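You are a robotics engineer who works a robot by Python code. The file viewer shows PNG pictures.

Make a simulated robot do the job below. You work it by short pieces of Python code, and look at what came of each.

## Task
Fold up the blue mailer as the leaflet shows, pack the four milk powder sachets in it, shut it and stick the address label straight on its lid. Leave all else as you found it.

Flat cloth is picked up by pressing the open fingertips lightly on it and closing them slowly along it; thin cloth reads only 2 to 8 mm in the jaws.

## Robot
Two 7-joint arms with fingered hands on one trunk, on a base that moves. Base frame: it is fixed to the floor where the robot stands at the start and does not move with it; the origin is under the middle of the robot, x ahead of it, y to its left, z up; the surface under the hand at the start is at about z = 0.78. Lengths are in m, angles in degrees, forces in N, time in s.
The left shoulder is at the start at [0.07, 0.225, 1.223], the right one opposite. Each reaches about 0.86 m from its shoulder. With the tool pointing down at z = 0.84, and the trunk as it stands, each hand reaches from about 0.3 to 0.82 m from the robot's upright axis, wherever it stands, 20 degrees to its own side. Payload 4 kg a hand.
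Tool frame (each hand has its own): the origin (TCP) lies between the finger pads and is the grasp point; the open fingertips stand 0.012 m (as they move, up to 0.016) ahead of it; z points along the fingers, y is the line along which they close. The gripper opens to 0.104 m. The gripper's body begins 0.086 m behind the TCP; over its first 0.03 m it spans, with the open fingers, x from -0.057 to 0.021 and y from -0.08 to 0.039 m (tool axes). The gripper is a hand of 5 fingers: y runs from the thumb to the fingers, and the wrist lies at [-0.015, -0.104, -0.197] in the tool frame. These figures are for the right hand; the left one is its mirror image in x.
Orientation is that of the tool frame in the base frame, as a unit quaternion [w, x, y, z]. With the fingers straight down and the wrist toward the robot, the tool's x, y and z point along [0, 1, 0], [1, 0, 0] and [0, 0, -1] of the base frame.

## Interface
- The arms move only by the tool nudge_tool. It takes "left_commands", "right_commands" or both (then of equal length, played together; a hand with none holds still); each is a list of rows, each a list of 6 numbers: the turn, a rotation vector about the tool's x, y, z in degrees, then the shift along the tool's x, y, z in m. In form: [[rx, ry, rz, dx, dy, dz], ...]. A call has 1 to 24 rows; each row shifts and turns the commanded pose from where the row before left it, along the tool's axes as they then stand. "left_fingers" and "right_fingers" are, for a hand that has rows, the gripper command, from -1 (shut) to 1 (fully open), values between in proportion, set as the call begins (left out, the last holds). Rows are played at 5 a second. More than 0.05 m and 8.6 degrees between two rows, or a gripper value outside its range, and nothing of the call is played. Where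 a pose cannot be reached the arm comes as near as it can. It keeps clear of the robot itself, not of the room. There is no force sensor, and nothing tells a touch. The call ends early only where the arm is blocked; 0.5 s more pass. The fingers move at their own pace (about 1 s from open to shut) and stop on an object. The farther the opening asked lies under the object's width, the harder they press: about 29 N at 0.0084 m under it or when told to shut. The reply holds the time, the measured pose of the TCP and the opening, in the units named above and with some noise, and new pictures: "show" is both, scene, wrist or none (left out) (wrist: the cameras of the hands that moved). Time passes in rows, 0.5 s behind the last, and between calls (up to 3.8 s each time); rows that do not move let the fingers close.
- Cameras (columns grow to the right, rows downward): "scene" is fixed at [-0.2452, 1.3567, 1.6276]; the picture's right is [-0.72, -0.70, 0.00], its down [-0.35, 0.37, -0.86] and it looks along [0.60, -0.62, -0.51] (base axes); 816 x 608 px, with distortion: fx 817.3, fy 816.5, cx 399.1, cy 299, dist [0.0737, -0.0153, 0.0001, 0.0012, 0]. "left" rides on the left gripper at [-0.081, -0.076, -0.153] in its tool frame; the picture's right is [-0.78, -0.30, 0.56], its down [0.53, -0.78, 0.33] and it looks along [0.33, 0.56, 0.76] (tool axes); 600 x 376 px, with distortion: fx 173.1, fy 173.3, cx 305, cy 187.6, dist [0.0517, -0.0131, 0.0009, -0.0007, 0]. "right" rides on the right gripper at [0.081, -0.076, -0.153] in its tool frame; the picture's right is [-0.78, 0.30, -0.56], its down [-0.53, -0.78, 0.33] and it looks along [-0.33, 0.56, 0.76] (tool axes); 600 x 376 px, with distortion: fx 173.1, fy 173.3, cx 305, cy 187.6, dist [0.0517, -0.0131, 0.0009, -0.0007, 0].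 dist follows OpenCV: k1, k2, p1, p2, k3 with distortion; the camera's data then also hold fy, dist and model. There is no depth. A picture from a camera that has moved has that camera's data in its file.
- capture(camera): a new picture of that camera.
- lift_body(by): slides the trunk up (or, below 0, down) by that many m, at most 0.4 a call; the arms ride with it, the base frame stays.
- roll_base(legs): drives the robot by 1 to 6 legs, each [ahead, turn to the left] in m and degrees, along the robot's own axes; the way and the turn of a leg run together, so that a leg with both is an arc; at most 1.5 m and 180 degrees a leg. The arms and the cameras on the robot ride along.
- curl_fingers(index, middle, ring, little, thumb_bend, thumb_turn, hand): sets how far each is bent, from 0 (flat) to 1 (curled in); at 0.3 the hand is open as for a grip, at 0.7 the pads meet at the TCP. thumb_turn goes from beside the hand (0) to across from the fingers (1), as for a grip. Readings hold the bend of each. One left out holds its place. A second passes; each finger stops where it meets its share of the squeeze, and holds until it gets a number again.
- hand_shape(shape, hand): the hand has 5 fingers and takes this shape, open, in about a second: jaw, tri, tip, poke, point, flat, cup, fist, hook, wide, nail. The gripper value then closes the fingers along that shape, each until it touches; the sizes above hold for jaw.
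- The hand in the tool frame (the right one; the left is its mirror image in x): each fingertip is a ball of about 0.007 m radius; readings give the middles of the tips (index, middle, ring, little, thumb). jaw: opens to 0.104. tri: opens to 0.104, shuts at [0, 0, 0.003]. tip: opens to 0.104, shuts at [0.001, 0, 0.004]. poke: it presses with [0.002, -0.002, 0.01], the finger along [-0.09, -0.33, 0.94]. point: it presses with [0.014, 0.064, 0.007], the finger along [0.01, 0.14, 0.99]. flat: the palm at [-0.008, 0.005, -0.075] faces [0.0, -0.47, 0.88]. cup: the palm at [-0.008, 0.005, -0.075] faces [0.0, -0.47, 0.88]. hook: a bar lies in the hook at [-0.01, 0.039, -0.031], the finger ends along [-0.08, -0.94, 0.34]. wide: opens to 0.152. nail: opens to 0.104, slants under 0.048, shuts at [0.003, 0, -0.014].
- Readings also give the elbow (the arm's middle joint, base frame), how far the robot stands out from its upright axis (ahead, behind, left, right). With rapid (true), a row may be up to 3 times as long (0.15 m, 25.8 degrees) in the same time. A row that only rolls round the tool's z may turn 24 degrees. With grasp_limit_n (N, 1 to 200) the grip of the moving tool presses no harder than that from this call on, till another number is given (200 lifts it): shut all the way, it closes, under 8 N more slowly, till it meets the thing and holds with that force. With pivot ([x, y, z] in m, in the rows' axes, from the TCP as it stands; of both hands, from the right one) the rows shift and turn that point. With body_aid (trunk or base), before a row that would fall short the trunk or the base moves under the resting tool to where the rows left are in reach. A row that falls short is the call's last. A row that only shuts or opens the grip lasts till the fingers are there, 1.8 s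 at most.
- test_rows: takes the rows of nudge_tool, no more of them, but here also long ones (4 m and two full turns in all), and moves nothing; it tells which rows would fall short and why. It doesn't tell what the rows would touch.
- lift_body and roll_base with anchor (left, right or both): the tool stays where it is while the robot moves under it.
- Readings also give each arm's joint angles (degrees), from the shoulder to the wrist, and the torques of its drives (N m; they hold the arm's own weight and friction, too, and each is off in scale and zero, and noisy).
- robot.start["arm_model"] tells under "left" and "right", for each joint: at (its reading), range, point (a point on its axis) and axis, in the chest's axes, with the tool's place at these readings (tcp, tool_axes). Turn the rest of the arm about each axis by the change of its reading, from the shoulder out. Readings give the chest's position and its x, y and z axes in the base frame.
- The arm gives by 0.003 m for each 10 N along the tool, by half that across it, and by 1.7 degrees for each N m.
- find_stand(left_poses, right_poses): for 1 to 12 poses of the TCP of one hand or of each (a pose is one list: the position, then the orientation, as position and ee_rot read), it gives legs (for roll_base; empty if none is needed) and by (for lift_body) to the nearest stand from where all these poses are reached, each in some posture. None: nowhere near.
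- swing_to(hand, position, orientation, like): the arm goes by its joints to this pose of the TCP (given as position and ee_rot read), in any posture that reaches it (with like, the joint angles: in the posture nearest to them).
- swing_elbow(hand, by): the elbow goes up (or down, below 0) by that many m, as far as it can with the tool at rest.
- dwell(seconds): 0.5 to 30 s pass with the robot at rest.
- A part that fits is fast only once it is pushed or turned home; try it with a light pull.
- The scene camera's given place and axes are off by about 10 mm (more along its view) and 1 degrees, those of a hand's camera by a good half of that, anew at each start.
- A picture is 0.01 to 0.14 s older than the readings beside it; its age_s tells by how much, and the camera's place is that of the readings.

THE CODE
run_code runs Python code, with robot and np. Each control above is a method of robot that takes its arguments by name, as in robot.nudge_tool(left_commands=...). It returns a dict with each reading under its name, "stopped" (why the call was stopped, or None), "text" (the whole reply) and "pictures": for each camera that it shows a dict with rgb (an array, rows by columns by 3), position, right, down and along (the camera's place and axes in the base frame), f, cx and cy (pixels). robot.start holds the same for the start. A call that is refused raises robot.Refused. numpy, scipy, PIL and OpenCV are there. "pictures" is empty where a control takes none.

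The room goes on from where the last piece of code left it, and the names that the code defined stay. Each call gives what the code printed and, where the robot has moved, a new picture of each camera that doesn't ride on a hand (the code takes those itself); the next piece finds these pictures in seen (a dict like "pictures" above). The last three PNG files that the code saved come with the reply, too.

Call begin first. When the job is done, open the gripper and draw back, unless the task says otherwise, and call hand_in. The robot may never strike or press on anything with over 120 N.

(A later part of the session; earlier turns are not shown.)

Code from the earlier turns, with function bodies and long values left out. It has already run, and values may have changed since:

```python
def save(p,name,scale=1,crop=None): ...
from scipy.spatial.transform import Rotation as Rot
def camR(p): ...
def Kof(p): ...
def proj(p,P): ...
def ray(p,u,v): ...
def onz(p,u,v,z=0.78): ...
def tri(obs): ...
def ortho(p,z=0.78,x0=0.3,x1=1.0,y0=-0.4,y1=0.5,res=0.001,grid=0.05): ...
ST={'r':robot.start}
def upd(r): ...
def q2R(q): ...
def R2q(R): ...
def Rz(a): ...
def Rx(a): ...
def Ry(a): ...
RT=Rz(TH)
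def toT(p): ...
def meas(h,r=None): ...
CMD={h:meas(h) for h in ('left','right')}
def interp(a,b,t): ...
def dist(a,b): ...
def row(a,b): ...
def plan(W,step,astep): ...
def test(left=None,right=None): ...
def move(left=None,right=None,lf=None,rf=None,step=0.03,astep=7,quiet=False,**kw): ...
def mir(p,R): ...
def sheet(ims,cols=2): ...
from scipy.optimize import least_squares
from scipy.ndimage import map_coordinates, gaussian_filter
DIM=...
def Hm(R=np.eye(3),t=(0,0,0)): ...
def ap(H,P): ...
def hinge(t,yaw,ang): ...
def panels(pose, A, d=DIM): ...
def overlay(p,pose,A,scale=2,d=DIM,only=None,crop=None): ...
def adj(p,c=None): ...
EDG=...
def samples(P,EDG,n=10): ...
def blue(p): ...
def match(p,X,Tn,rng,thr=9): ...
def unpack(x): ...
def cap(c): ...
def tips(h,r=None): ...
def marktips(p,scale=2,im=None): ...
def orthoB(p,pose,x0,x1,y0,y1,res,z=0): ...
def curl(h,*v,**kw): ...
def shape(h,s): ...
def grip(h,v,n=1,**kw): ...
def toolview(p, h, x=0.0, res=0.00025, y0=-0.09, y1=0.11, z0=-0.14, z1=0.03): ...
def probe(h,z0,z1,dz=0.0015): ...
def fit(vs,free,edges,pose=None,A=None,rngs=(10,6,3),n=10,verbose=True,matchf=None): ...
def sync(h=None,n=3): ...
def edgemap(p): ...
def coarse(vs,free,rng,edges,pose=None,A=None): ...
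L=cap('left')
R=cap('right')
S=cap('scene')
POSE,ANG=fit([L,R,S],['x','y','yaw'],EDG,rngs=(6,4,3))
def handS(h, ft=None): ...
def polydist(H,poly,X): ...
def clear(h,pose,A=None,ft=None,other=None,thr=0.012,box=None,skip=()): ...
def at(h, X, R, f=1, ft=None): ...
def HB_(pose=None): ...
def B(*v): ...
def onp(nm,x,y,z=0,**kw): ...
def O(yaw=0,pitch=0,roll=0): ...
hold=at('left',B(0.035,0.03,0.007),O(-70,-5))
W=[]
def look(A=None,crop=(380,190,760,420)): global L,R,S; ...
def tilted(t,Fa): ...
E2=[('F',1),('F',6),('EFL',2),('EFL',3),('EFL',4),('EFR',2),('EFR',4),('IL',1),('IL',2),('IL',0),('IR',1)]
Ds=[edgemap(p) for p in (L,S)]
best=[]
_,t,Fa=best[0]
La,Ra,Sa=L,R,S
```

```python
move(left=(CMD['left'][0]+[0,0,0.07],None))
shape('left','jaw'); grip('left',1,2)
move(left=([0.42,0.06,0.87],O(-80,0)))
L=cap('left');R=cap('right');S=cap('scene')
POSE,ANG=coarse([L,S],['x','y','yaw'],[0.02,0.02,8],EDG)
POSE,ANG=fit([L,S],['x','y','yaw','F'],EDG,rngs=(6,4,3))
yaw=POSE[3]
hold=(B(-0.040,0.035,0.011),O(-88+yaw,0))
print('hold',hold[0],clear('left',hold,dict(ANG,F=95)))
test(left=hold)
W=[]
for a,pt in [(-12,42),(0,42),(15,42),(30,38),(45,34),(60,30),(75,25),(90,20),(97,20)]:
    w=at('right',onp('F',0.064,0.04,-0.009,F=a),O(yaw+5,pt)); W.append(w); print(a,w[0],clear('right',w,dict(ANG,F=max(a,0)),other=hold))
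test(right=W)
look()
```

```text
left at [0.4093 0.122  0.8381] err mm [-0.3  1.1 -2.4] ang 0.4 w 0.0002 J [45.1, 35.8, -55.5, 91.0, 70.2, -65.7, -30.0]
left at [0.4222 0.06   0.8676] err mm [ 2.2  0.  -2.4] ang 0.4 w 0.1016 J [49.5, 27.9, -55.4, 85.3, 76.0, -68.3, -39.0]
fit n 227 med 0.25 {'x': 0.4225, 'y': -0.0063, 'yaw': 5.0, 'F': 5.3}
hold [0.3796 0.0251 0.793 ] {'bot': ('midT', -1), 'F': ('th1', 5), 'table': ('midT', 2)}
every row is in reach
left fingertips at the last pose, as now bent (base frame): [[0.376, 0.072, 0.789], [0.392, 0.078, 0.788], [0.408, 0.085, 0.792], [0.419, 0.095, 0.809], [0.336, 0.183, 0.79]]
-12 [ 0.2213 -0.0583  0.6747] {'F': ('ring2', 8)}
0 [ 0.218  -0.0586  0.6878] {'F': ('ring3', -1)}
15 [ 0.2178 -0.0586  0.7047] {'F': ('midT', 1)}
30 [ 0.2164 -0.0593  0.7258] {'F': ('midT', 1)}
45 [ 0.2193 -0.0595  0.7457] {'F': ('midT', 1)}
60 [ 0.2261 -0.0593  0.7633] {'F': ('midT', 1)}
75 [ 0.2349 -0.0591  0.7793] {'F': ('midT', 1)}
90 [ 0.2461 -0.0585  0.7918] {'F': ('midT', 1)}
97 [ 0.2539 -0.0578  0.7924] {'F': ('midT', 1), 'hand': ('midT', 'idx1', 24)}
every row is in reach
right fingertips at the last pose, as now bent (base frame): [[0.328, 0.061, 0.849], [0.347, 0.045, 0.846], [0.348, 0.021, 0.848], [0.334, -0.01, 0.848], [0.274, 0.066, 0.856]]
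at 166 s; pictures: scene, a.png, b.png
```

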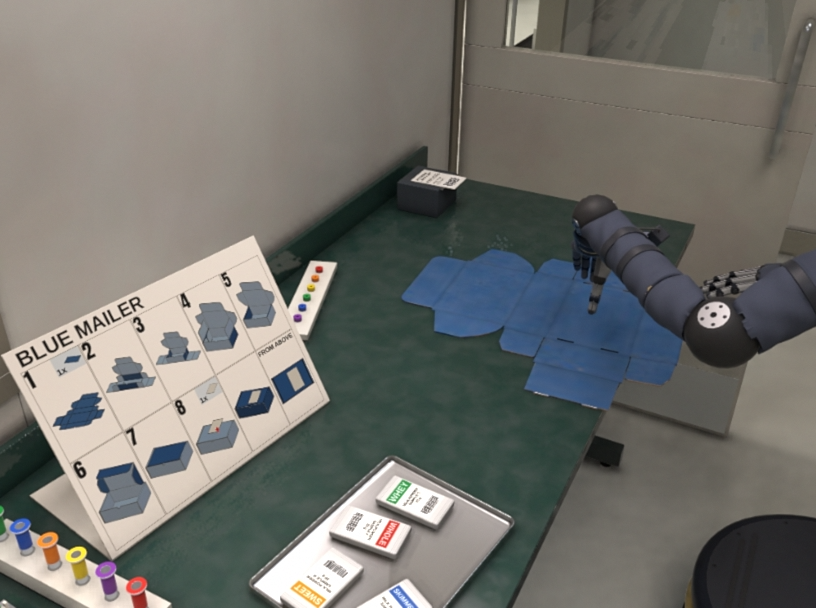

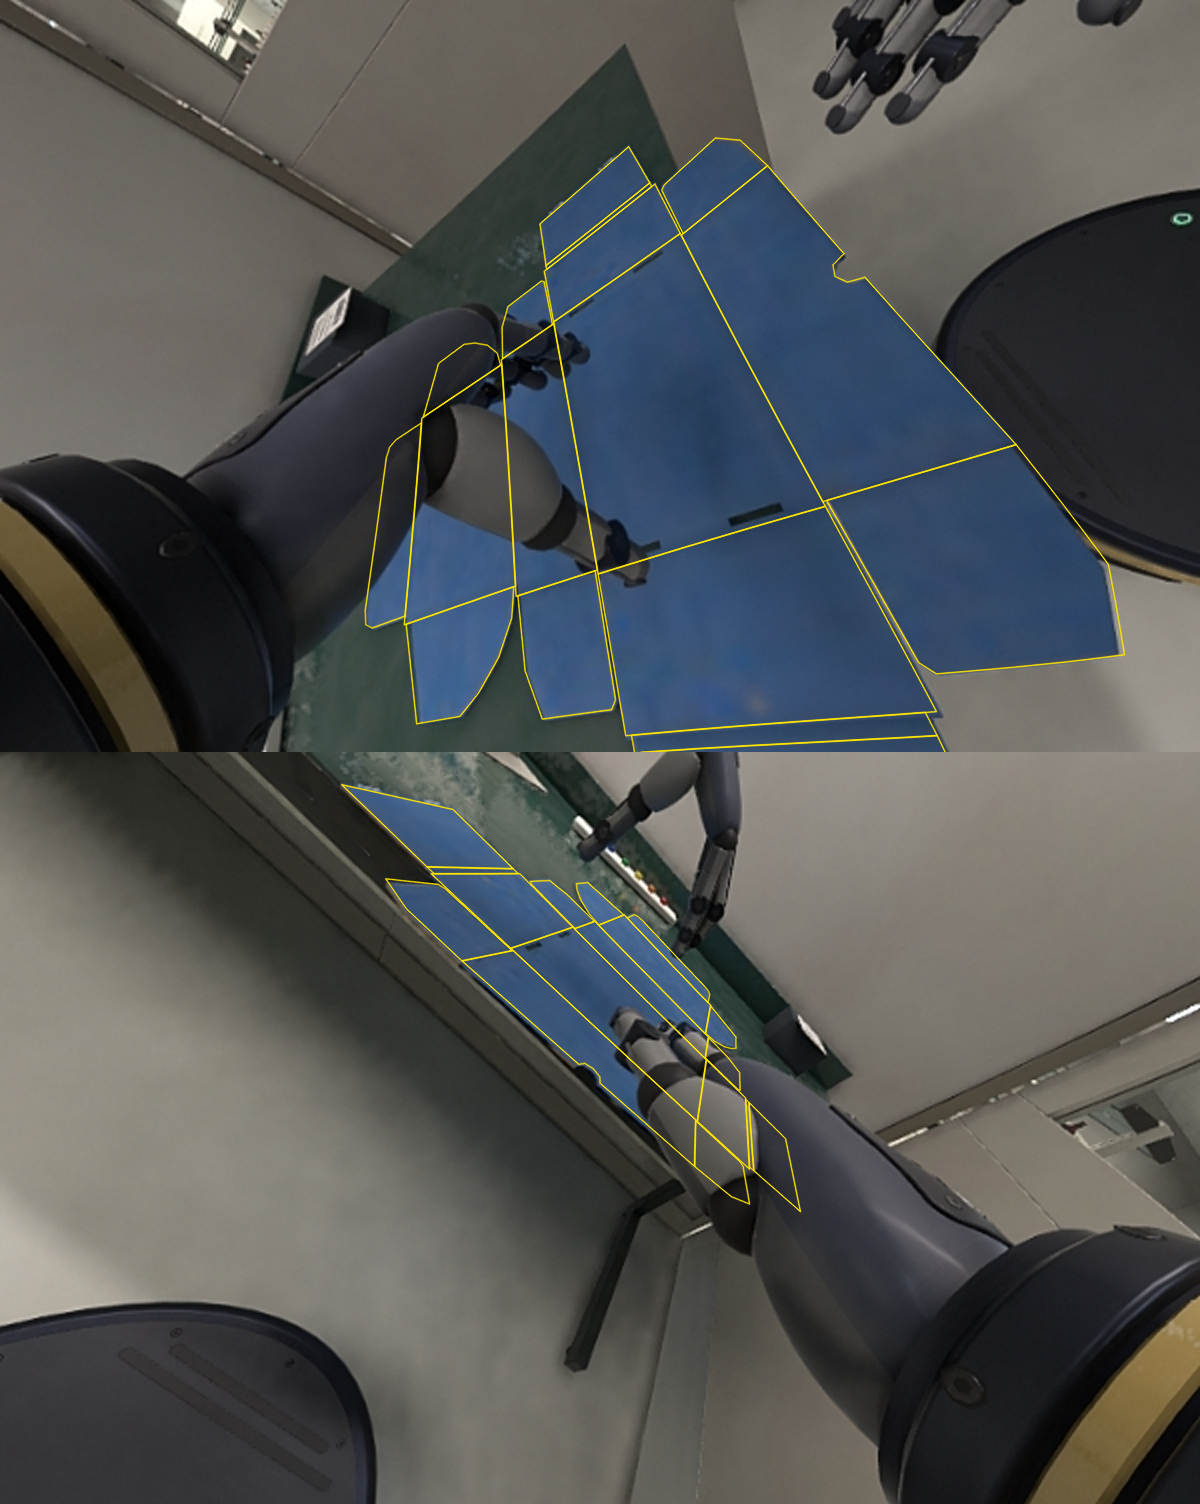

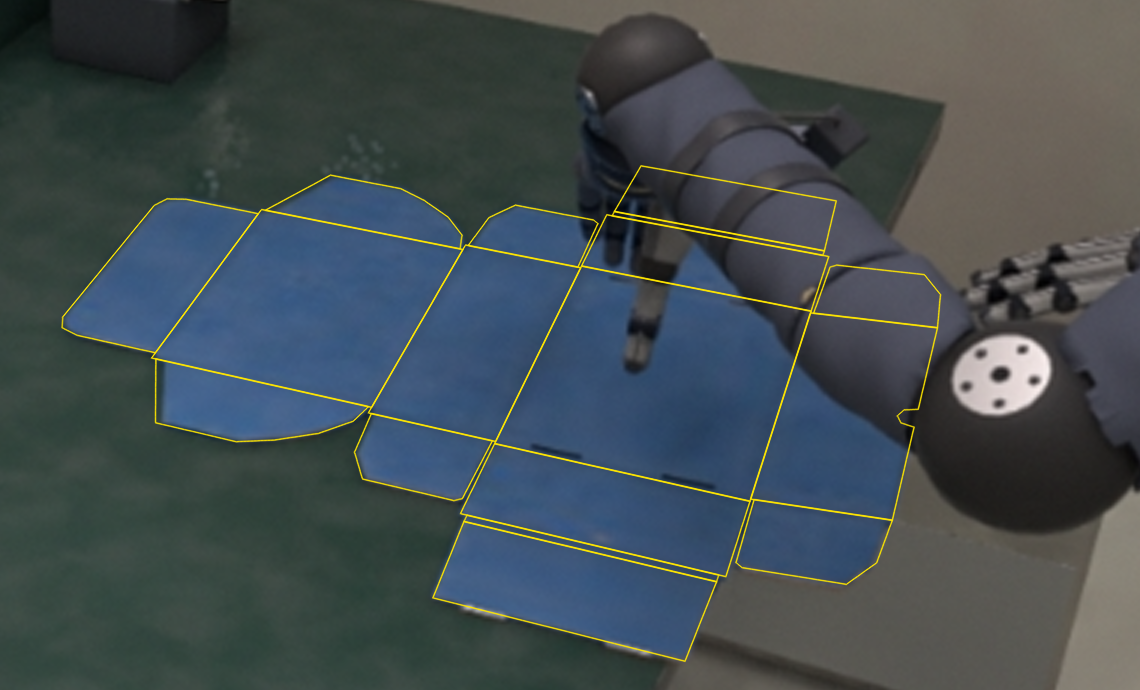

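```python
def err(h): return np.round((meas(h)[0]-CMD[h][0])*1000,1)
def tq(h): return np.array(ST['r'][h+'_joint torques'])
move(left=(hold[0]+[0,0,0.008],hold[1]),right=(W[0][0]+[-0.045,0,0.12],W[0][1]),step=0.02)
move(left=(hold[0]+[0,0,-0.008],hold[1]),right=(W[0][0]+[-0.045,0,0.06],W[0][1]),step=0.01)
move(right=[(W[0][0]+[-0.045,0,0],W[0][1]),W[0]],step=0.015)
e0=err('left'); print(e0,tq('left'),tq('right'))
ims=[]
for w,a in zip(W[1:],[0,15,30,45,60,75,90,97]):
    move(right=w,step=0.006,astep=3,quiet=True)
    print(a,err('left'),err('right'),tq('left'),tq('right'),np.round(tips('right')[1]-onp('F',0.064,0.04,-0.009,F=a),4))
    if a in (30,60,75,97): ims.append(overlay(cap('left'),POSE,dict(ANG,F=a),1.5))
    if err('left')[2]-e0[2]>3: print('lifted'); ims.append(overlay(cap('left'),POSE,dict(ANG,F=a),1.5)); break
save(sheet(ims),'a.png')
```

```text
left at [0.3805 0.025  0.8002] err mm [ 0.8 -0.  -0.8] ang 0.5 w 0.1016 J [42.5, 25.2, -59.3, 85.8, 70.5, -62.0, -40.3]
right at [ 0.1745 -0.0553  0.7947] err mm [-1.7  3.  -0. ] ang 0.2 w 0.0 J [-33.7, 23.9, -46.3, 116.5, -97.8, -41.8, 97.2]
left at [0.3802 0.0244 0.7924] err mm [ 0.6 -0.7  7.4] ang 1.4 w 0.1005 J [41.3, 25.0, -58.8, 84.3, 71.5, -59.9, -43.0]
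right at [ 0.1727 -0.0563  0.7351] err mm [-3.5  2.1  0.4] ang 0.2 w 0.0 J [-28.4, 23.2, -49.1, 103.5, -104.3, -45.2, 109.9]
right at [ 0.2191 -0.0588  0.6757] err mm [-2.2 -0.4  1. ] ang 0.2 w 0.0 J [-18.2, 19.9, -50.5, 87.9, -106.1, -45.2, 119.9]
[ 1.5 -0.2  8.1] [ 8.73  0.53  1.43  0.86 -0.84 -0.17  0.07] [ 0.42  0.34  0.53  6.85 -0.77 -0.55 -0.09]
0 [ 1.8 -0.5  8.3] [-2.   0.3  2.1] [ 7.51  1.04  1.95  1.26 -0.8  -0.2   0.  ] [ 0.25 -0.18  0.4   6.77 -0.78 -0.5  -0.12] [-0.0021  0.0001  0.0022]
15 [ 2.5 -1.1  8.3] [-0.7  1.1  0.9] [ 8.47  1.2   1.46  0.26 -0.86 -0.45  0.05] [ 1.2  -0.16  0.84  7.88 -0.97 -0.6  -0.12] [-0.0008  0.0014 -0.0027]
30 [ 2.6 -1.6  7.5] [-2.2  0.5 -0.5] [ 7.61  2.04  0.93  0.83 -0.93 -0.91  0.03] [ 1.52 -1.34  0.75  9.56 -1.37 -0.17 -0.15] [-0.002   0.0009 -0.0047]
45 [ 3.  -2.   7.1] [-3.1  1.2 -0.5] [ 6.77  3.44  1.29  0.76 -1.05 -1.01 -0.03] [ 2.38 -1.49  0.86 10.14 -1.34  0.24 -0.11] [-0.0059  0.0023  0.0012]
60 [ 2.8 -2.2  6.7] [-3.2  0.9 -0.6] [ 7.59  3.18  1.27 -0.01 -1.05 -1.14 -0.03] [ 2.92 -0.64  1.43  9.66 -1.17  0.7  -0.07] [-0.0023  0.0022  0.0003]
75 [ 3.1 -2.3  6.6] [-3.3  0.7  0.5] [ 7.8   2.8   1.22 -0.15 -0.96 -1.25  0.04] [ 2.82 -0.23  1.84  9.37 -1.17  1.15 -0.05] [-0.0049  0.0008  0.003 ]
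90 [ 3.  -2.2  6.7] [-2.4 -0.3  1.5] [ 6.86  2.86  1.38  0.34 -0.66 -1.05 -0.01] [ 4.16 -1.13  1.65  8.67 -0.97  1.2  -0.15] [-0.003  -0.0004  0.0034]
97 [ 2.9 -2.   7.1] [-2.2  2.   1.2] [ 7.4   2.63  0.97  0.53 -1.05 -1.34 -0.03] [ 4.2  -0.93  1.77  8.23 -0.88  1.21 -0.15] [-0.003   0.0019  0.0029]
at 183 s; pictures: scene, a.png
```

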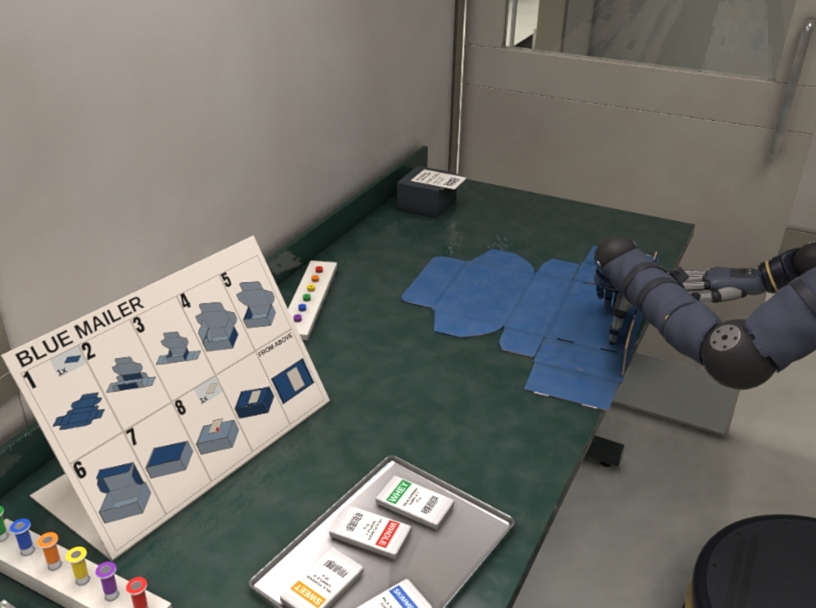

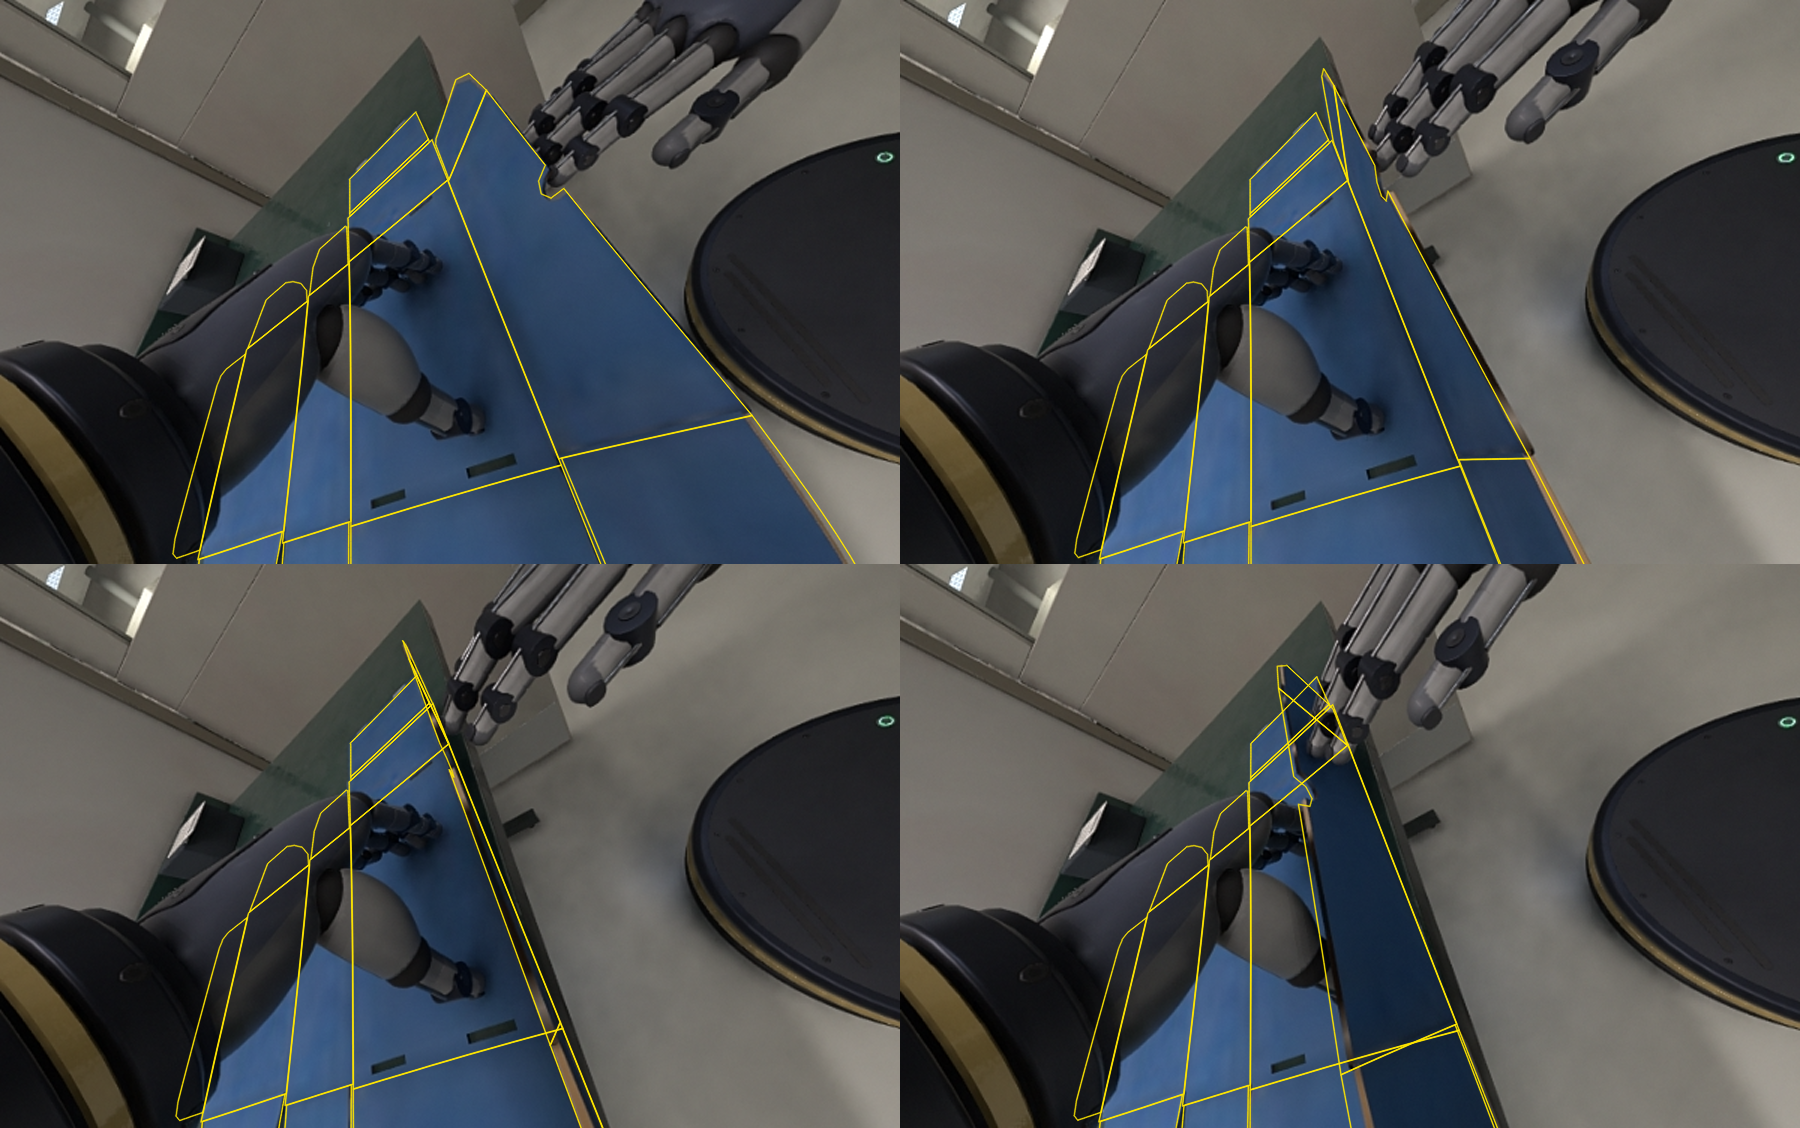

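```python
EF=[('F',1),('F',6),('EFL',3),('EFL',4),('EFR',4)]
def scan(vs,k,edges,lo,hi,A=None,st=1.0):
    A=dict(ANG if A is None else A); Ds=[edgemap(p) for p in vs]; best=[]
    for a in np.arange(lo,hi+.01,st):
        A[k]=a; X,_=samples(panels(POSE,A),edges,8); c=0
        for p,D in zip(vs,Ds):
            uv=proj(p,X); c+=np.minimum(map_coordinates(D,[uv[:,1],uv[:,0]],order=1,cval=6),6).mean()
        best.append((round(float(c),2),float(a)))
    best.sort(); return best[:3]
move(right=(CMD['right'][0]+[-0.085,0,0.01],None),step=0.01)
for t in (0,5,20):
    if t: upd(robot.dwell(seconds=t))
    L=cap('left'); b=scan([L],'F',EF,10,100); print(t,b)
ANG['F']=b[0][1]
look()
```

```text
right at [ 0.1662 -0.0582  0.8024] err mm [-2.7 -0.3  0. ] ang 0.4 w 0.0 J [-31.0, 21.7, -45.4, 130.8, -49.9, -52.1, 51.8]
0 [(4.07, 68.0), (4.4, 69.0), (4.51, 67.0)]
5 [(3.97, 68.0), (4.24, 67.0), (4.28, 69.0)]
20 [(4.16, 68.0), (4.29, 69.0), (4.61, 70.0)]
at 215 s; pictures: scene, a.png, b.png
```

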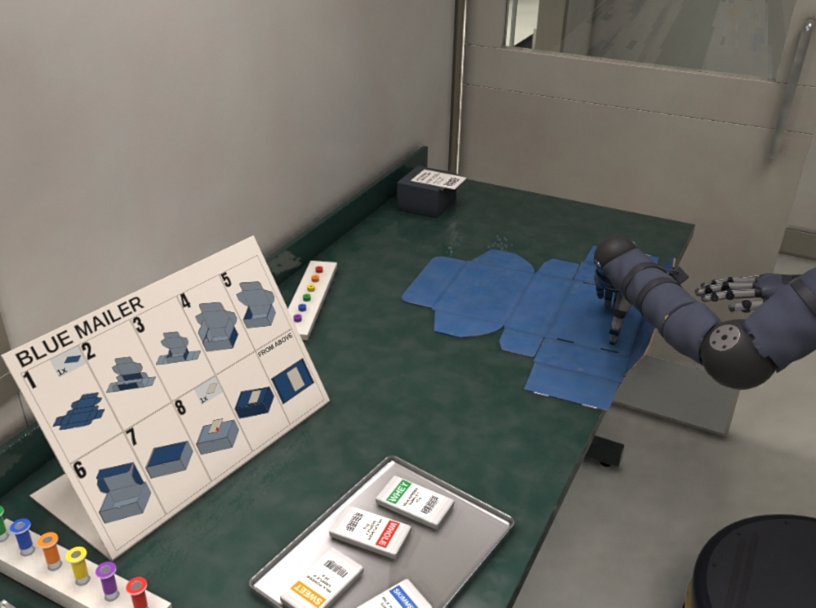

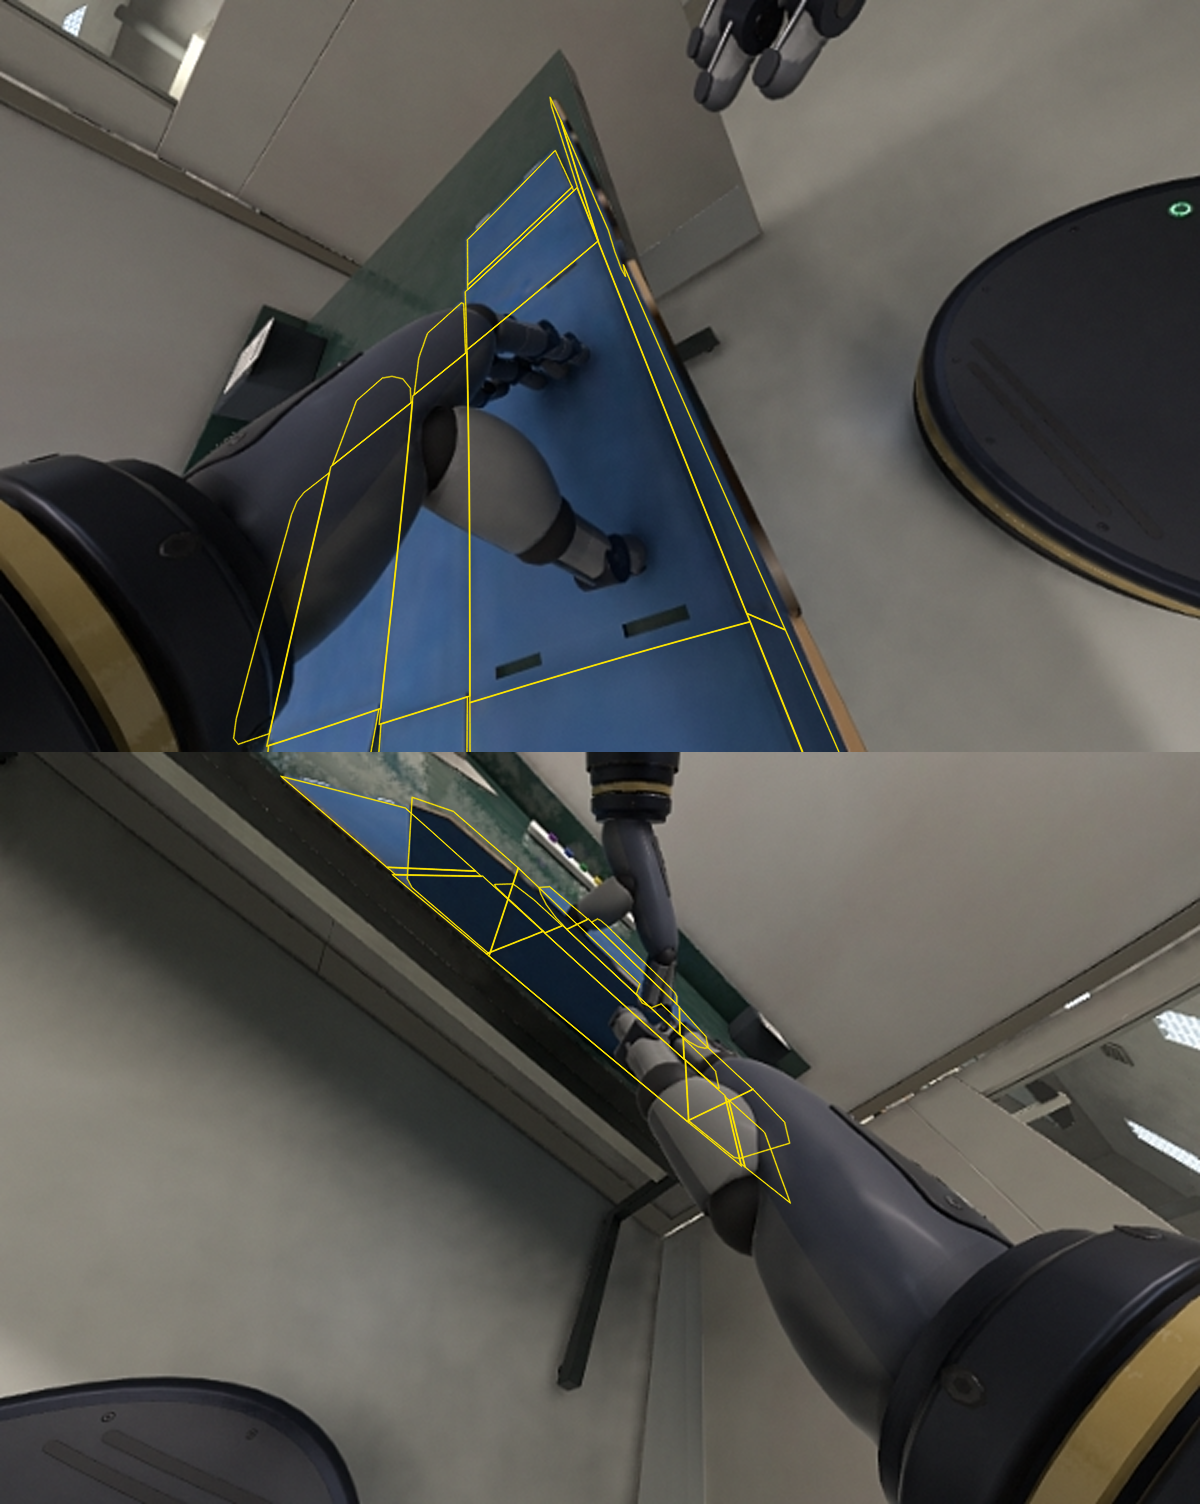

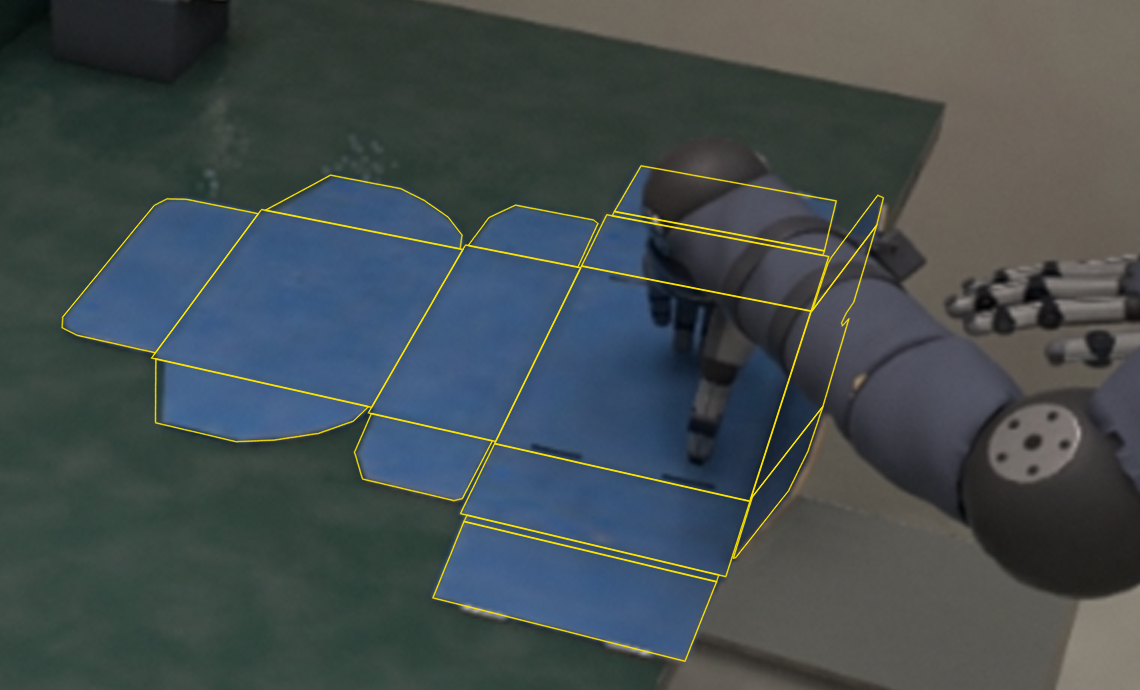

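```python
ANG['F']=67
move(left=(CMD['left'][0]+[0,0,0.035],None),right=([0.22,-0.25,0.88],O(30,20)))
shape('left','tip'); r=grip('left',1,3); print(r['left_fingertips'])
move(left=(B(-0.055,0.03,0.014),O(-88+POSE[3],0)),step=0.01)
move(left=(B(-0.068,0.03,0.014),O(-88+POSE[3],0)),step=0.005)
move(left=([0.305,0.024,0.796],O(-88,0)),step=0.005,astep=1)
POSE=np.array([0.375,-0.006,0.782,0.])
L=cap('left');R=cap('right');S=cap('scene')
EB=[e for e in EDG if e[0] not in ('F','EFL','EFR')]
POSE,ANG=coarse([L,R,S],['x','y','yaw'],[0.015,0.015,5],EB)
POSE,ANG=fit([L,R,S],['x','y','yaw'],EB,rngs=(6,4,3))
look()
```

```text
left at [0.3801 0.0254 0.8187] err mm [ 0.4  0.3 -1.3] ang 0.4 w 0.0962 J [43.5, 25.7, -58.6, 87.7, 70.9, -63.7, -38.7]
right at [ 0.2192 -0.2501  0.8802] err mm [-0.8 -0.1  0.2] ang 0.5 w 0.0 J [-64.0, 76.8, 14.8, 138.6, -16.0, -19.0, 71.5]
[[-0.0013, 0.0564, 0.0031], [0.0086, -0.0034, -0.0466], [0.0257, -0.0068, -0.0557], [0.036, -0.008, -0.0619], [-0.0007, -0.059, 0.001]]
left at [0.3641 0.019  0.7935] err mm [-1.   0.2 -2.5] ang 0.3 w 0.0969 J [40.7, 25.4, -59.8, 88.0, 68.6, -61.1, -38.5]
left at [0.3529 0.0179 0.7956] err mm [ 0.7  0.2 -0.4] ang 0.4 w 0.0969 J [40.5, 26.9, -61.3, 91.3, 67.9, -60.3, -35.8]
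left at [0.3042 0.024  0.7935] err mm [-0.8 -0.  -2.5] ang 0.2 w 0.0959 J [37.3, 31.0, -62.5, 99.7, 67.8, -60.9, -36.3]
fit n 221 med 0.22 {'x': 0.3779, 'y': -0.0046, 'yaw': 2.4}
at 229 s; pictures: scene, a.png, b.png
```

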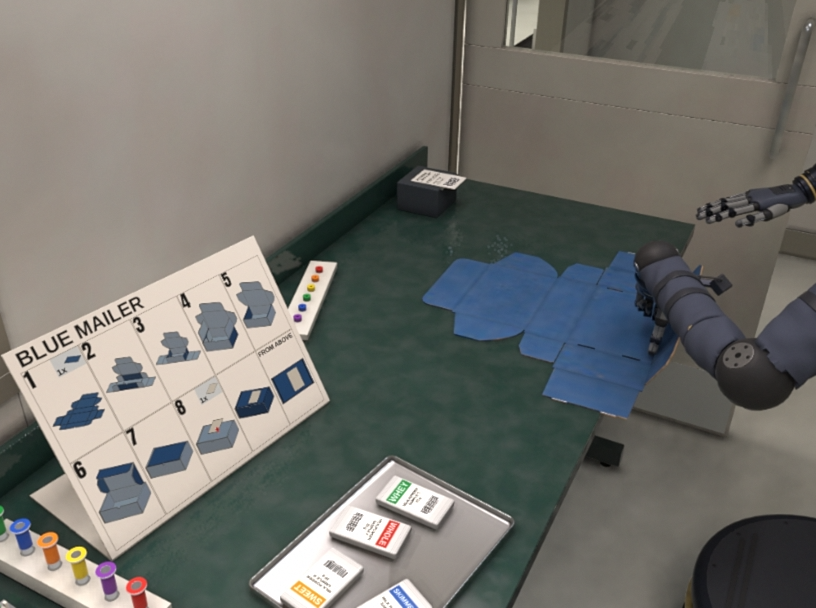

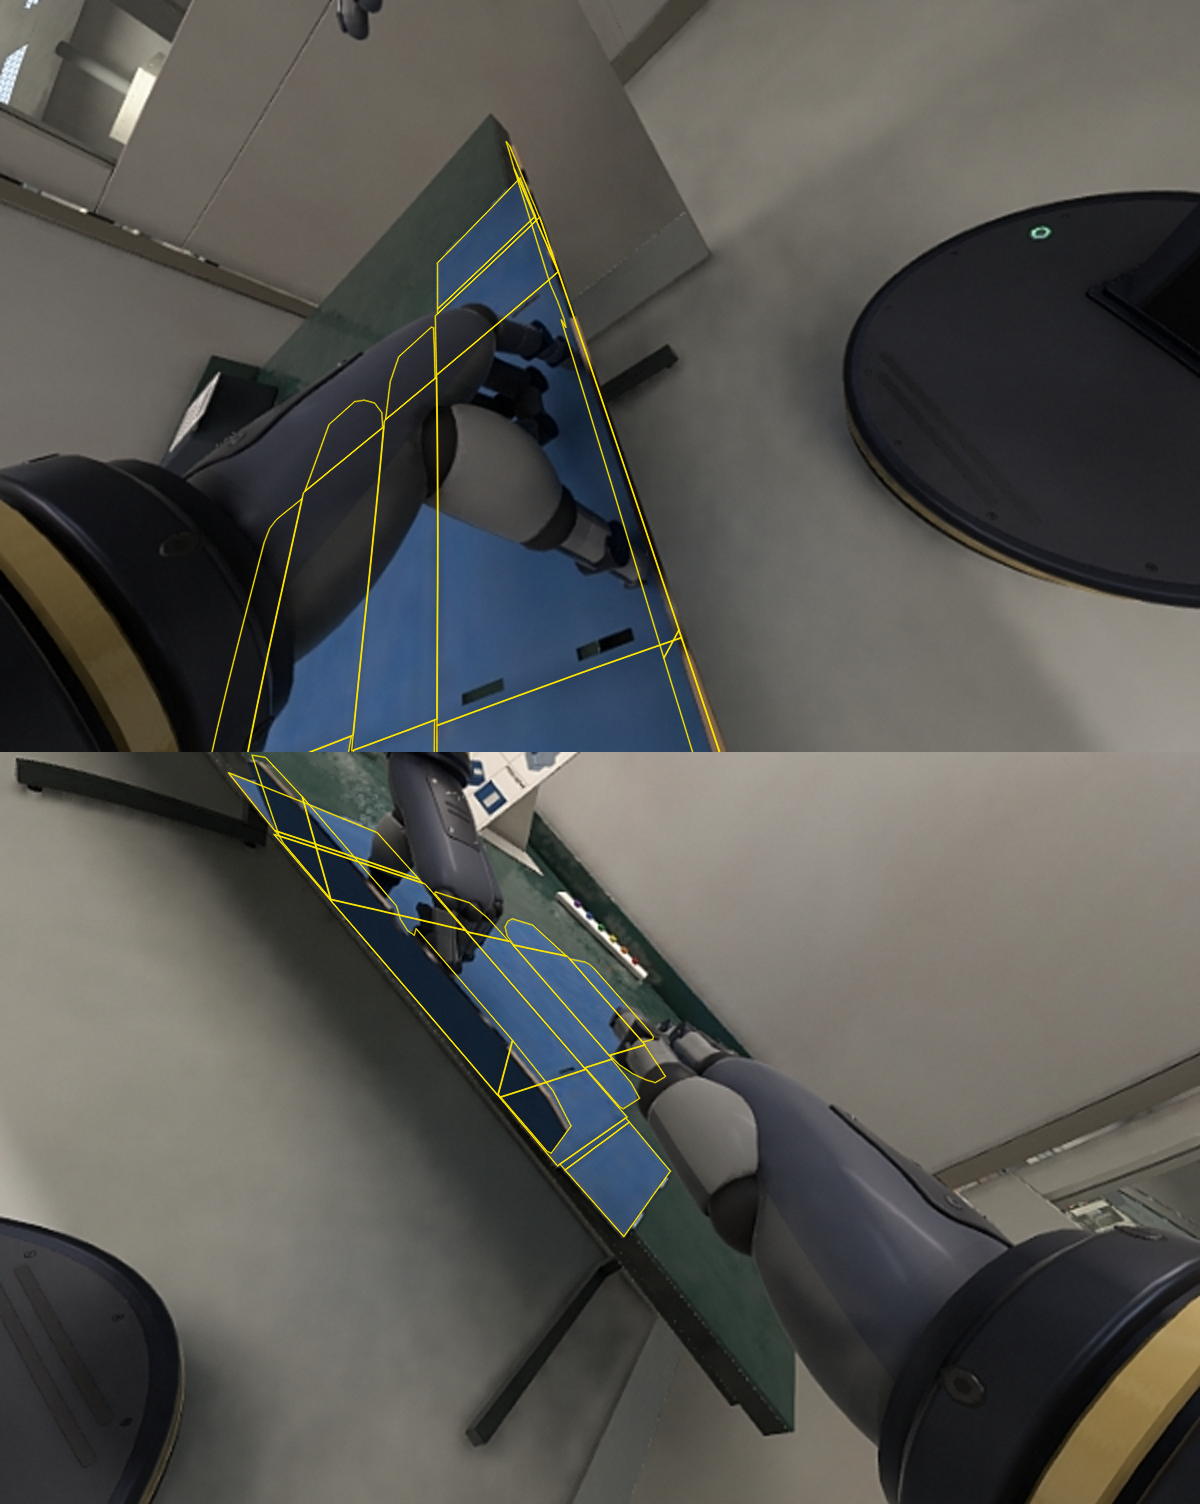

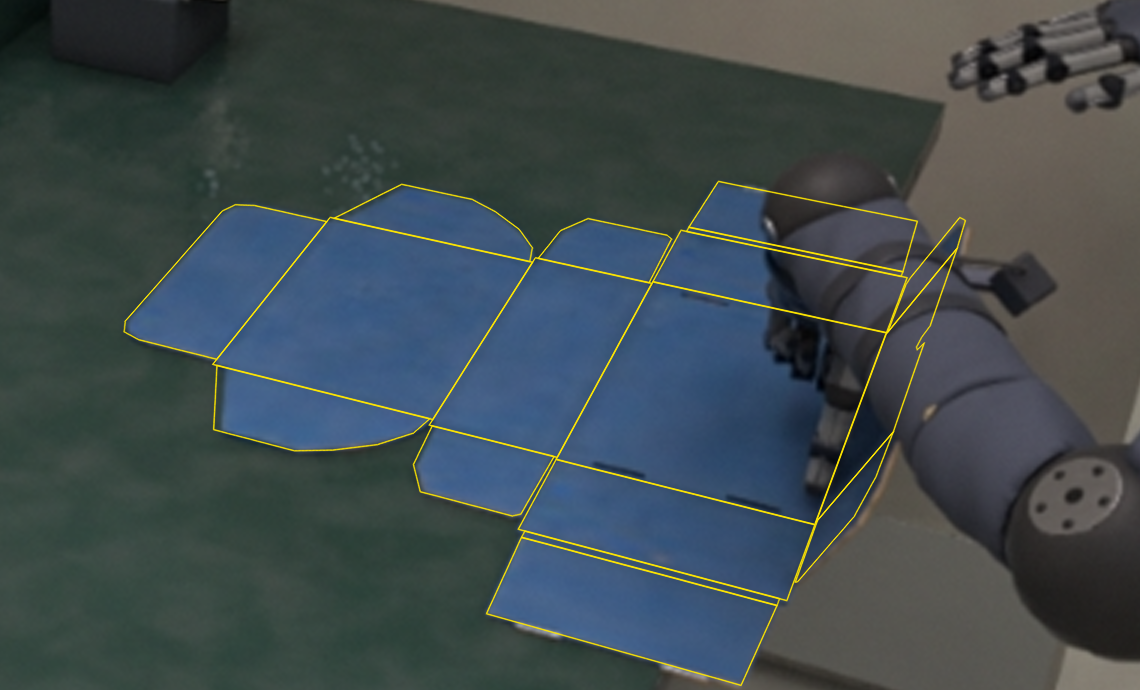

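```python
move(right=([0.38,-0.32,0.90],O(50,20)))
upd(robot.roll_base(legs=[[0.05,0]],anchor='left')); upd(robot.lift_body(by=-0.08,anchor='left'))
shape('right','point'); curl('right',index=0); upd(robot.dwell(seconds=0.5)); sync()
print(ST['r']['right_fingertips'],CMD['left'][0],CMD['right'][0],ST['r']['chest position'],ST['r']['left_joint angles'])
def lever(t):
    piv=np.array([0.339,POSE[1],0.78]); Rl=Ry(-t); c=piv+Rl@(POSE[:3]-piv)
    return np.r_[c,POSE[3],-t,0]
bx=lever(20); Al=dict(ANG,B=-7,Lid=-3)
ins=at('right',B(0.245,-0.145,0.03),O(70,22),0)
print(ins[0],clear('right',ins,Al,box=bx,thr=0.03))
FLAT={'left':np.array([[-0.0119,0.096,-0.025],[0.0116,0.1054,-0.0189],[0.0328,0.098,-0.0244],[0.0538,0.0733,-0.0333],[-0.0405,0.0563,-0.0473]])}
FLAT['right']=FLAT['left']*[-1,1,1]
W=[]
for a,yw,pt in [(5,70,22),(20,72,28),(35,76,32),(50,80,35),(65,84,38),(80,88,38),(95,90,38),(107,90,38),(117,90,38)]:
    k=min(a/27,1); A=dict(ANG,B=a,Lid=12*k,DR=9*k)
    X=ap(panels(POSE,A)['DR'][0],[(0.036,0.088,-0.009)])[0]
    w=at('right',X,O(yw,pt),0); W.append(w)
    hold=at('left',B(0.035,0.0,0.007),O(-5,-5),1,FLAT['left'])
    print(a,X,clear('right',w,A,other=(hold,FLAT['left'])),clear('left',hold,A,FLAT['left']))
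test(right=[ins]+W)
```

```text
right at [ 0.3791 -0.3186  0.8994] err mm [-0.9  1.4 -0.6] ang 0.4 w 0.0 J [-64.6, 109.6, 24.2, 100.6, 18.5, 21.7, 57.8]
[[0.0122, 0.0979, -0.0264], [-0.0095, -0.0069, -0.057], [-0.0249, -0.01, -0.0633], [-0.0373, -0.0098, -0.0669], [0.0183, 0.0315, -0.0264]] [0.3045 0.0234 0.7963] [ 0.4283 -0.3188  0.8184] [-0.0683, -0.019, 1.1443] [39.0, 35.4, -60.4, 117.9, 65.7, -68.5, -21.9]
[ 0.6126 -0.2193  0.7508] {'DR': ('idx1', 8), 'table': ('th2', -8)}
5 [ 0.6314 -0.1413  0.7923] {'DR': ('idx3', -6), 'table': ('th1', -12)} {'bot': ('midT', -1), 'F': ('th1', 6), 'table': ('midT', 2)}
20 [ 0.6178 -0.1424  0.8484] {'DR': ('idx2', -6)} {'bot': ('midT', -1), 'F': ('th1', 6), 'table': ('midT', 2)}
35 [ 0.591  -0.1437  0.8912] {'DR': ('idx2', -8)} {'bot': ('midT', -1), 'F': ('th1', 6), 'table': ('midT', 2)}
50 [ 0.5584 -0.1451  0.921 ] {'DR': ('idx2', -7)} {'bot': ('midT', -1), 'F': ('th1', 6), 'table': ('midT', 2)}
65 [ 0.5191 -0.1467  0.9413] {'DR': ('idx2', -2)} {'bot': ('midT', -1), 'F': ('th1', 6), 'table': ('midT', 2)}
80 [ 0.476  -0.1486  0.9508] {'DR': ('idxT', 1)} {'bot': ('midT', -1), 'F': ('th1', 6), 'table': ('midT', 2)}
95 [ 0.4318 -0.1504  0.9488] {'DR': ('idxT', 1)} {'bot': ('midT', -1), 'F': ('th1', 6), 'table': ('midT', 2)}
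107 [ 0.3978 -0.1518  0.939 ] {'DR': ('idxT', 1)} {'bot': ('midT', -1), 'F': ('th1', 6), 'table': ('midT', 2)}
117 [ 0.3716 -0.153   0.9255] {'DR': ('idxT', 1)} {'bot': ('midT', -1), 'F': ('th1', 6), 'table': ('midT', 2)}
right hand would fall short: row 1, 2, 3, 4, 5, 6, 7, 8, 9, 10 (row 1: joint 1, 2 at its end (1 is at the shoulder); short by 0.166 m and 15.0 degrees; another posture of the arm reaches the last pose; with body_aid the robot looks for a place from which the rows are in reach)
right fingertips at the last pose, as now bent (base frame): [[0.399, -0.046, 0.925], [0.448, -0.138, 0.885], [0.464, -0.139, 0.888], [0.476, -0.139, 0.892], [0.408, -0.098, 0.884]]
at 243 s; pictures: scene
```

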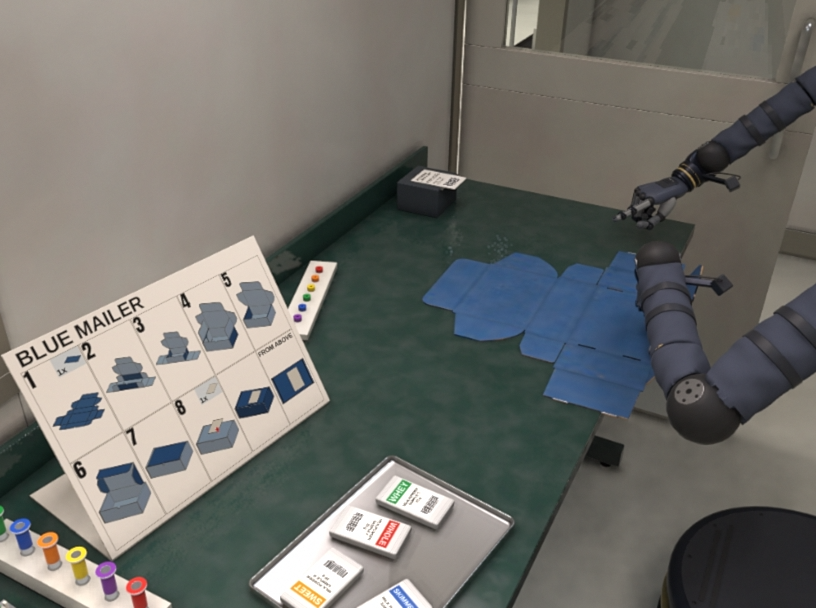

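```python
AM=robot.start['arm_model']
def fk(h,q,pts=False):
    m=AM[h]; H=np.eye(4); Ps=[];Ax=[]
    for i in range(7):
        p=np.array(m['point'][i]);a=np.array(m['axis'][i]);a=a/np.linalg.norm(a)
        Ps.append(H[:3,:3]@p+H[:3,3]);Ax.append(H[:3,:3]@a)
        R_=Rot.from_rotvec(a*np.radians(q[i]-m['at'][i])).as_matrix(); H=H@Hm(R_,p-R_@p)
    Cc=RT.T@np.array(ST['r']['chest axes']).T; c=RT.T@np.array(ST['r']['chest position'])
    p=c+Cc@(H[:3,:3]@np.array(m['tcp'])+H[:3,3]); R_=Cc@H[:3,:3]@np.array(m['tool_axes']).T
    if pts: return p,R_,np.array(Ps)@Cc.T+c,np.array(Ax)@Cc.T
    return p,R_
QN=np.array([30,25,-35,100,20,-70,20.])
def ik(h,pose,q0=None,w=0.02):
    q0=np.array(QN if q0 is None else q0,float); rg=np.array(AM[h]['range'])
    def f(q):
        p,R_=fk(h,q); return np.r_[(p-pose[0])*1000,np.degrees(Rot.from_matrix(pose[1].T@R_).as_rotvec())*2,(q-QN)*w*np.array([1,1,1,.3,.4,.5,.3])]
    s=least_squares(f,np.clip(q0,rg[:,0]+3.1,rg[:,1]-3.1),bounds=(rg[:,0]+3,rg[:,1]-3),max_nfev=60); return s.x,float(np.linalg.norm(s.fun[:6]))
print(fk('right',ST['r']['right_joint angles'])[0],meas('right')[0])
move(right=([0.42,-0.32,0.93],None))
r=upd(robot.swing_elbow(hand='right',by=-0.3)); print(r['right_joint angles'],r['right_elbow'],meas('right')[0])
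for w in [ins]+W[::2]:
    q,e=ik('right',w); print(np.round(q),round(e,1),fk('right',q,True)[2][3])
```

```text
[ 0.4272 -0.3188  0.8187] [ 0.4284 -0.3188  0.8184]
right at [ 0.4192 -0.3191  0.9292] err mm [-0.8  0.9 -0.8] ang 0.1 w 0.0525 J [-26.2, 115.1, -3.9, 109.5, 13.2, 24.3, 73.7]
[-42.7, 94.6, 29.1, 109.7, -44.1, 31.0, 121.8] [0.1901, -0.521, 1.1532] [ 0.4191 -0.3191  0.9288]
[ 59.  18. -23.  17.  91. -75. -99.] 0.1 [ 0.281  -0.3186  0.9927]
[  62.   16.  -27.    7.   96.  -72. -106.] 4.0 [ 0.2904 -0.3071  1.0044]
[ 51.  24. -21.  37. 101. -83. -91.] 0.0 [ 0.2497 -0.3542  0.9658]
[ 42.  30. -18.  57. 109. -88. -84.] 0.0 [ 0.2093 -0.3858  0.9407]
[ 30.  37. -15.  76. 115. -89. -79.] 0.0 [ 0.1509 -0.4202  0.9199]
[ 16.  42. -11.  88. 117. -85. -81.] 0.0 [ 0.0904 -0.4416  0.9072]
at 248 s; pictures: scene
```

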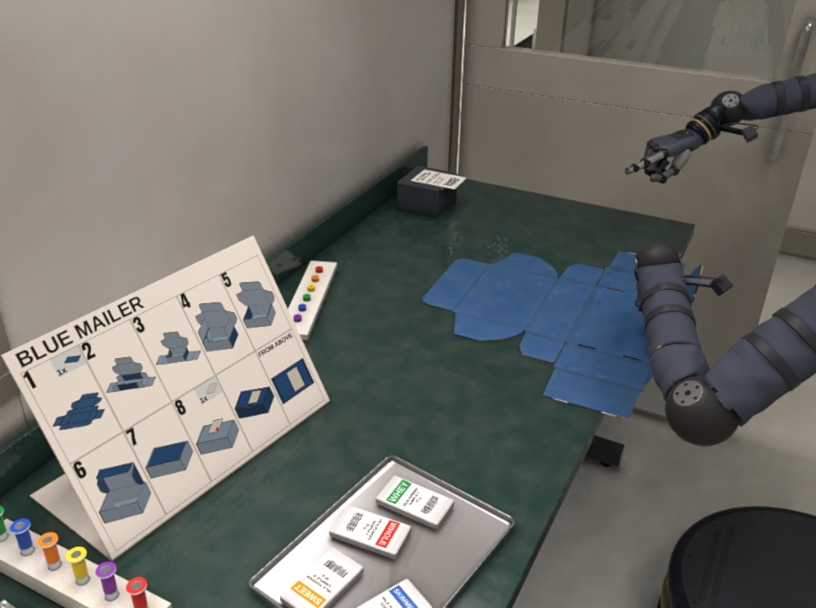

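```python
def swing(h,pose,like=None):
    if like is None: like,e=ik(h,pose)
    r=upd(robot.swing_to(hand=h,position=list(map(float,RT@pose[0])),orientation=R2q(RT@pose[1]),like=list(map(float,like))))
    sync(h); print('swing',h,CMD[h][0],r[h+'_joint angles']); return r
move(right=([0.45,-0.33,1.0],None))
swing('right',(np.array([0.48,-0.30,1.0]),O(40,10)))
ins=at('right',B(0.25,-0.150,0.028),O(55,10),0)
pre=(ins[0]+[-0.035,-0.05,0.0],ins[1])
print(ins[0],clear('right',ins,Al,box=bx,thr=0.03),clear('right',pre,thr=0.03),clear('right',pre,Al,box=bx,thr=0.03))
W=[];AA=[20,35,50,65,80,95,107,117]
for a,yw,pt in zip(AA,[58,65,72,80,86,90,90,90],[24,36,40,40,40,38,38,38]):
    k=min(a/27,1); A=dict(ANG,B=a,Lid=12*k,DR=9*k)
    X=ap(panels(POSE,A)['DR'][0],[(0.038,0.09,-0.009)])[0]
    w=at('right',X,O(yw,pt),0); W.append(w)
    print(a,X,clear('right',w,A,other=(hold,FLAT['left'])),np.round(ik('right',w)[0]))
test(right=[pre,ins]+W)
```

```text
right at [ 0.4498 -0.3266  1.0022] err mm [-0.2  3.4  2.2] ang 0.1 w 0.0525 J [-36.4, 100.6, 31.8, 103.6, -39.9, 38.6, 126.3]
swing right [ 0.4802 -0.3013  1.    ] [42.4, 58.0, -18.6, 104.3, 82.0, -75.7, -12.1]
[ 0.5913 -0.2262  0.767 ] {'DR': ('idx1', 0), 'table': ('th2', 9)} {'DR': ('idxT', 27), 'table': ('th2', 9)} {'DR': ('idx2', 27), 'table': ('th2', 9)}
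20 [ 0.6196 -0.1443  0.8496] {'DR': ('idx3', -6)} [ 38.  29. -21.  61.  89. -62. -68.]
35 [ 0.5922 -0.1456  0.8928] {'DR': ('idx2', -8)} [ 38.  29. -18.  58. 104. -68. -81.]
50 [ 0.5591 -0.147   0.9229] {'DR': ('idx2', -8)} [ 38.  30. -17.  59. 109. -75. -83.]
65 [ 0.5194 -0.1487  0.9433] {'DR': ('idx2', -4)} [ 38.  32. -17.  62. 111. -83. -82.]
80 [ 0.4757 -0.1505  0.9528] {'DR': ('idxT', 1)} [ 35.  34. -16.  68. 114. -88. -81.]
95 [ 0.431  -0.1524  0.9506] {'DR': ('idxT', 1)} [ 30.  38. -15.  76. 115. -90. -79.]
107 [ 0.3967 -0.1539  0.9406] {'DR': ('idxT', 1)} [ 22.  40. -12.  84. 117. -87. -79.]
117 [ 0.3702 -0.155   0.9269] {'DR': ('idxT', 1)} [ 16.  42. -10.  88. 118. -86. -80.]
every row is in reach
right fingertips at the last pose, as now bent (base frame): [[0.398, -0.047, 0.926], [0.447, -0.139, 0.886], [0.463, -0.141, 0.889], [0.475, -0.14, 0.892], [0.407, -0.1, 0.885]]
at 259 s; pictures: scene
```

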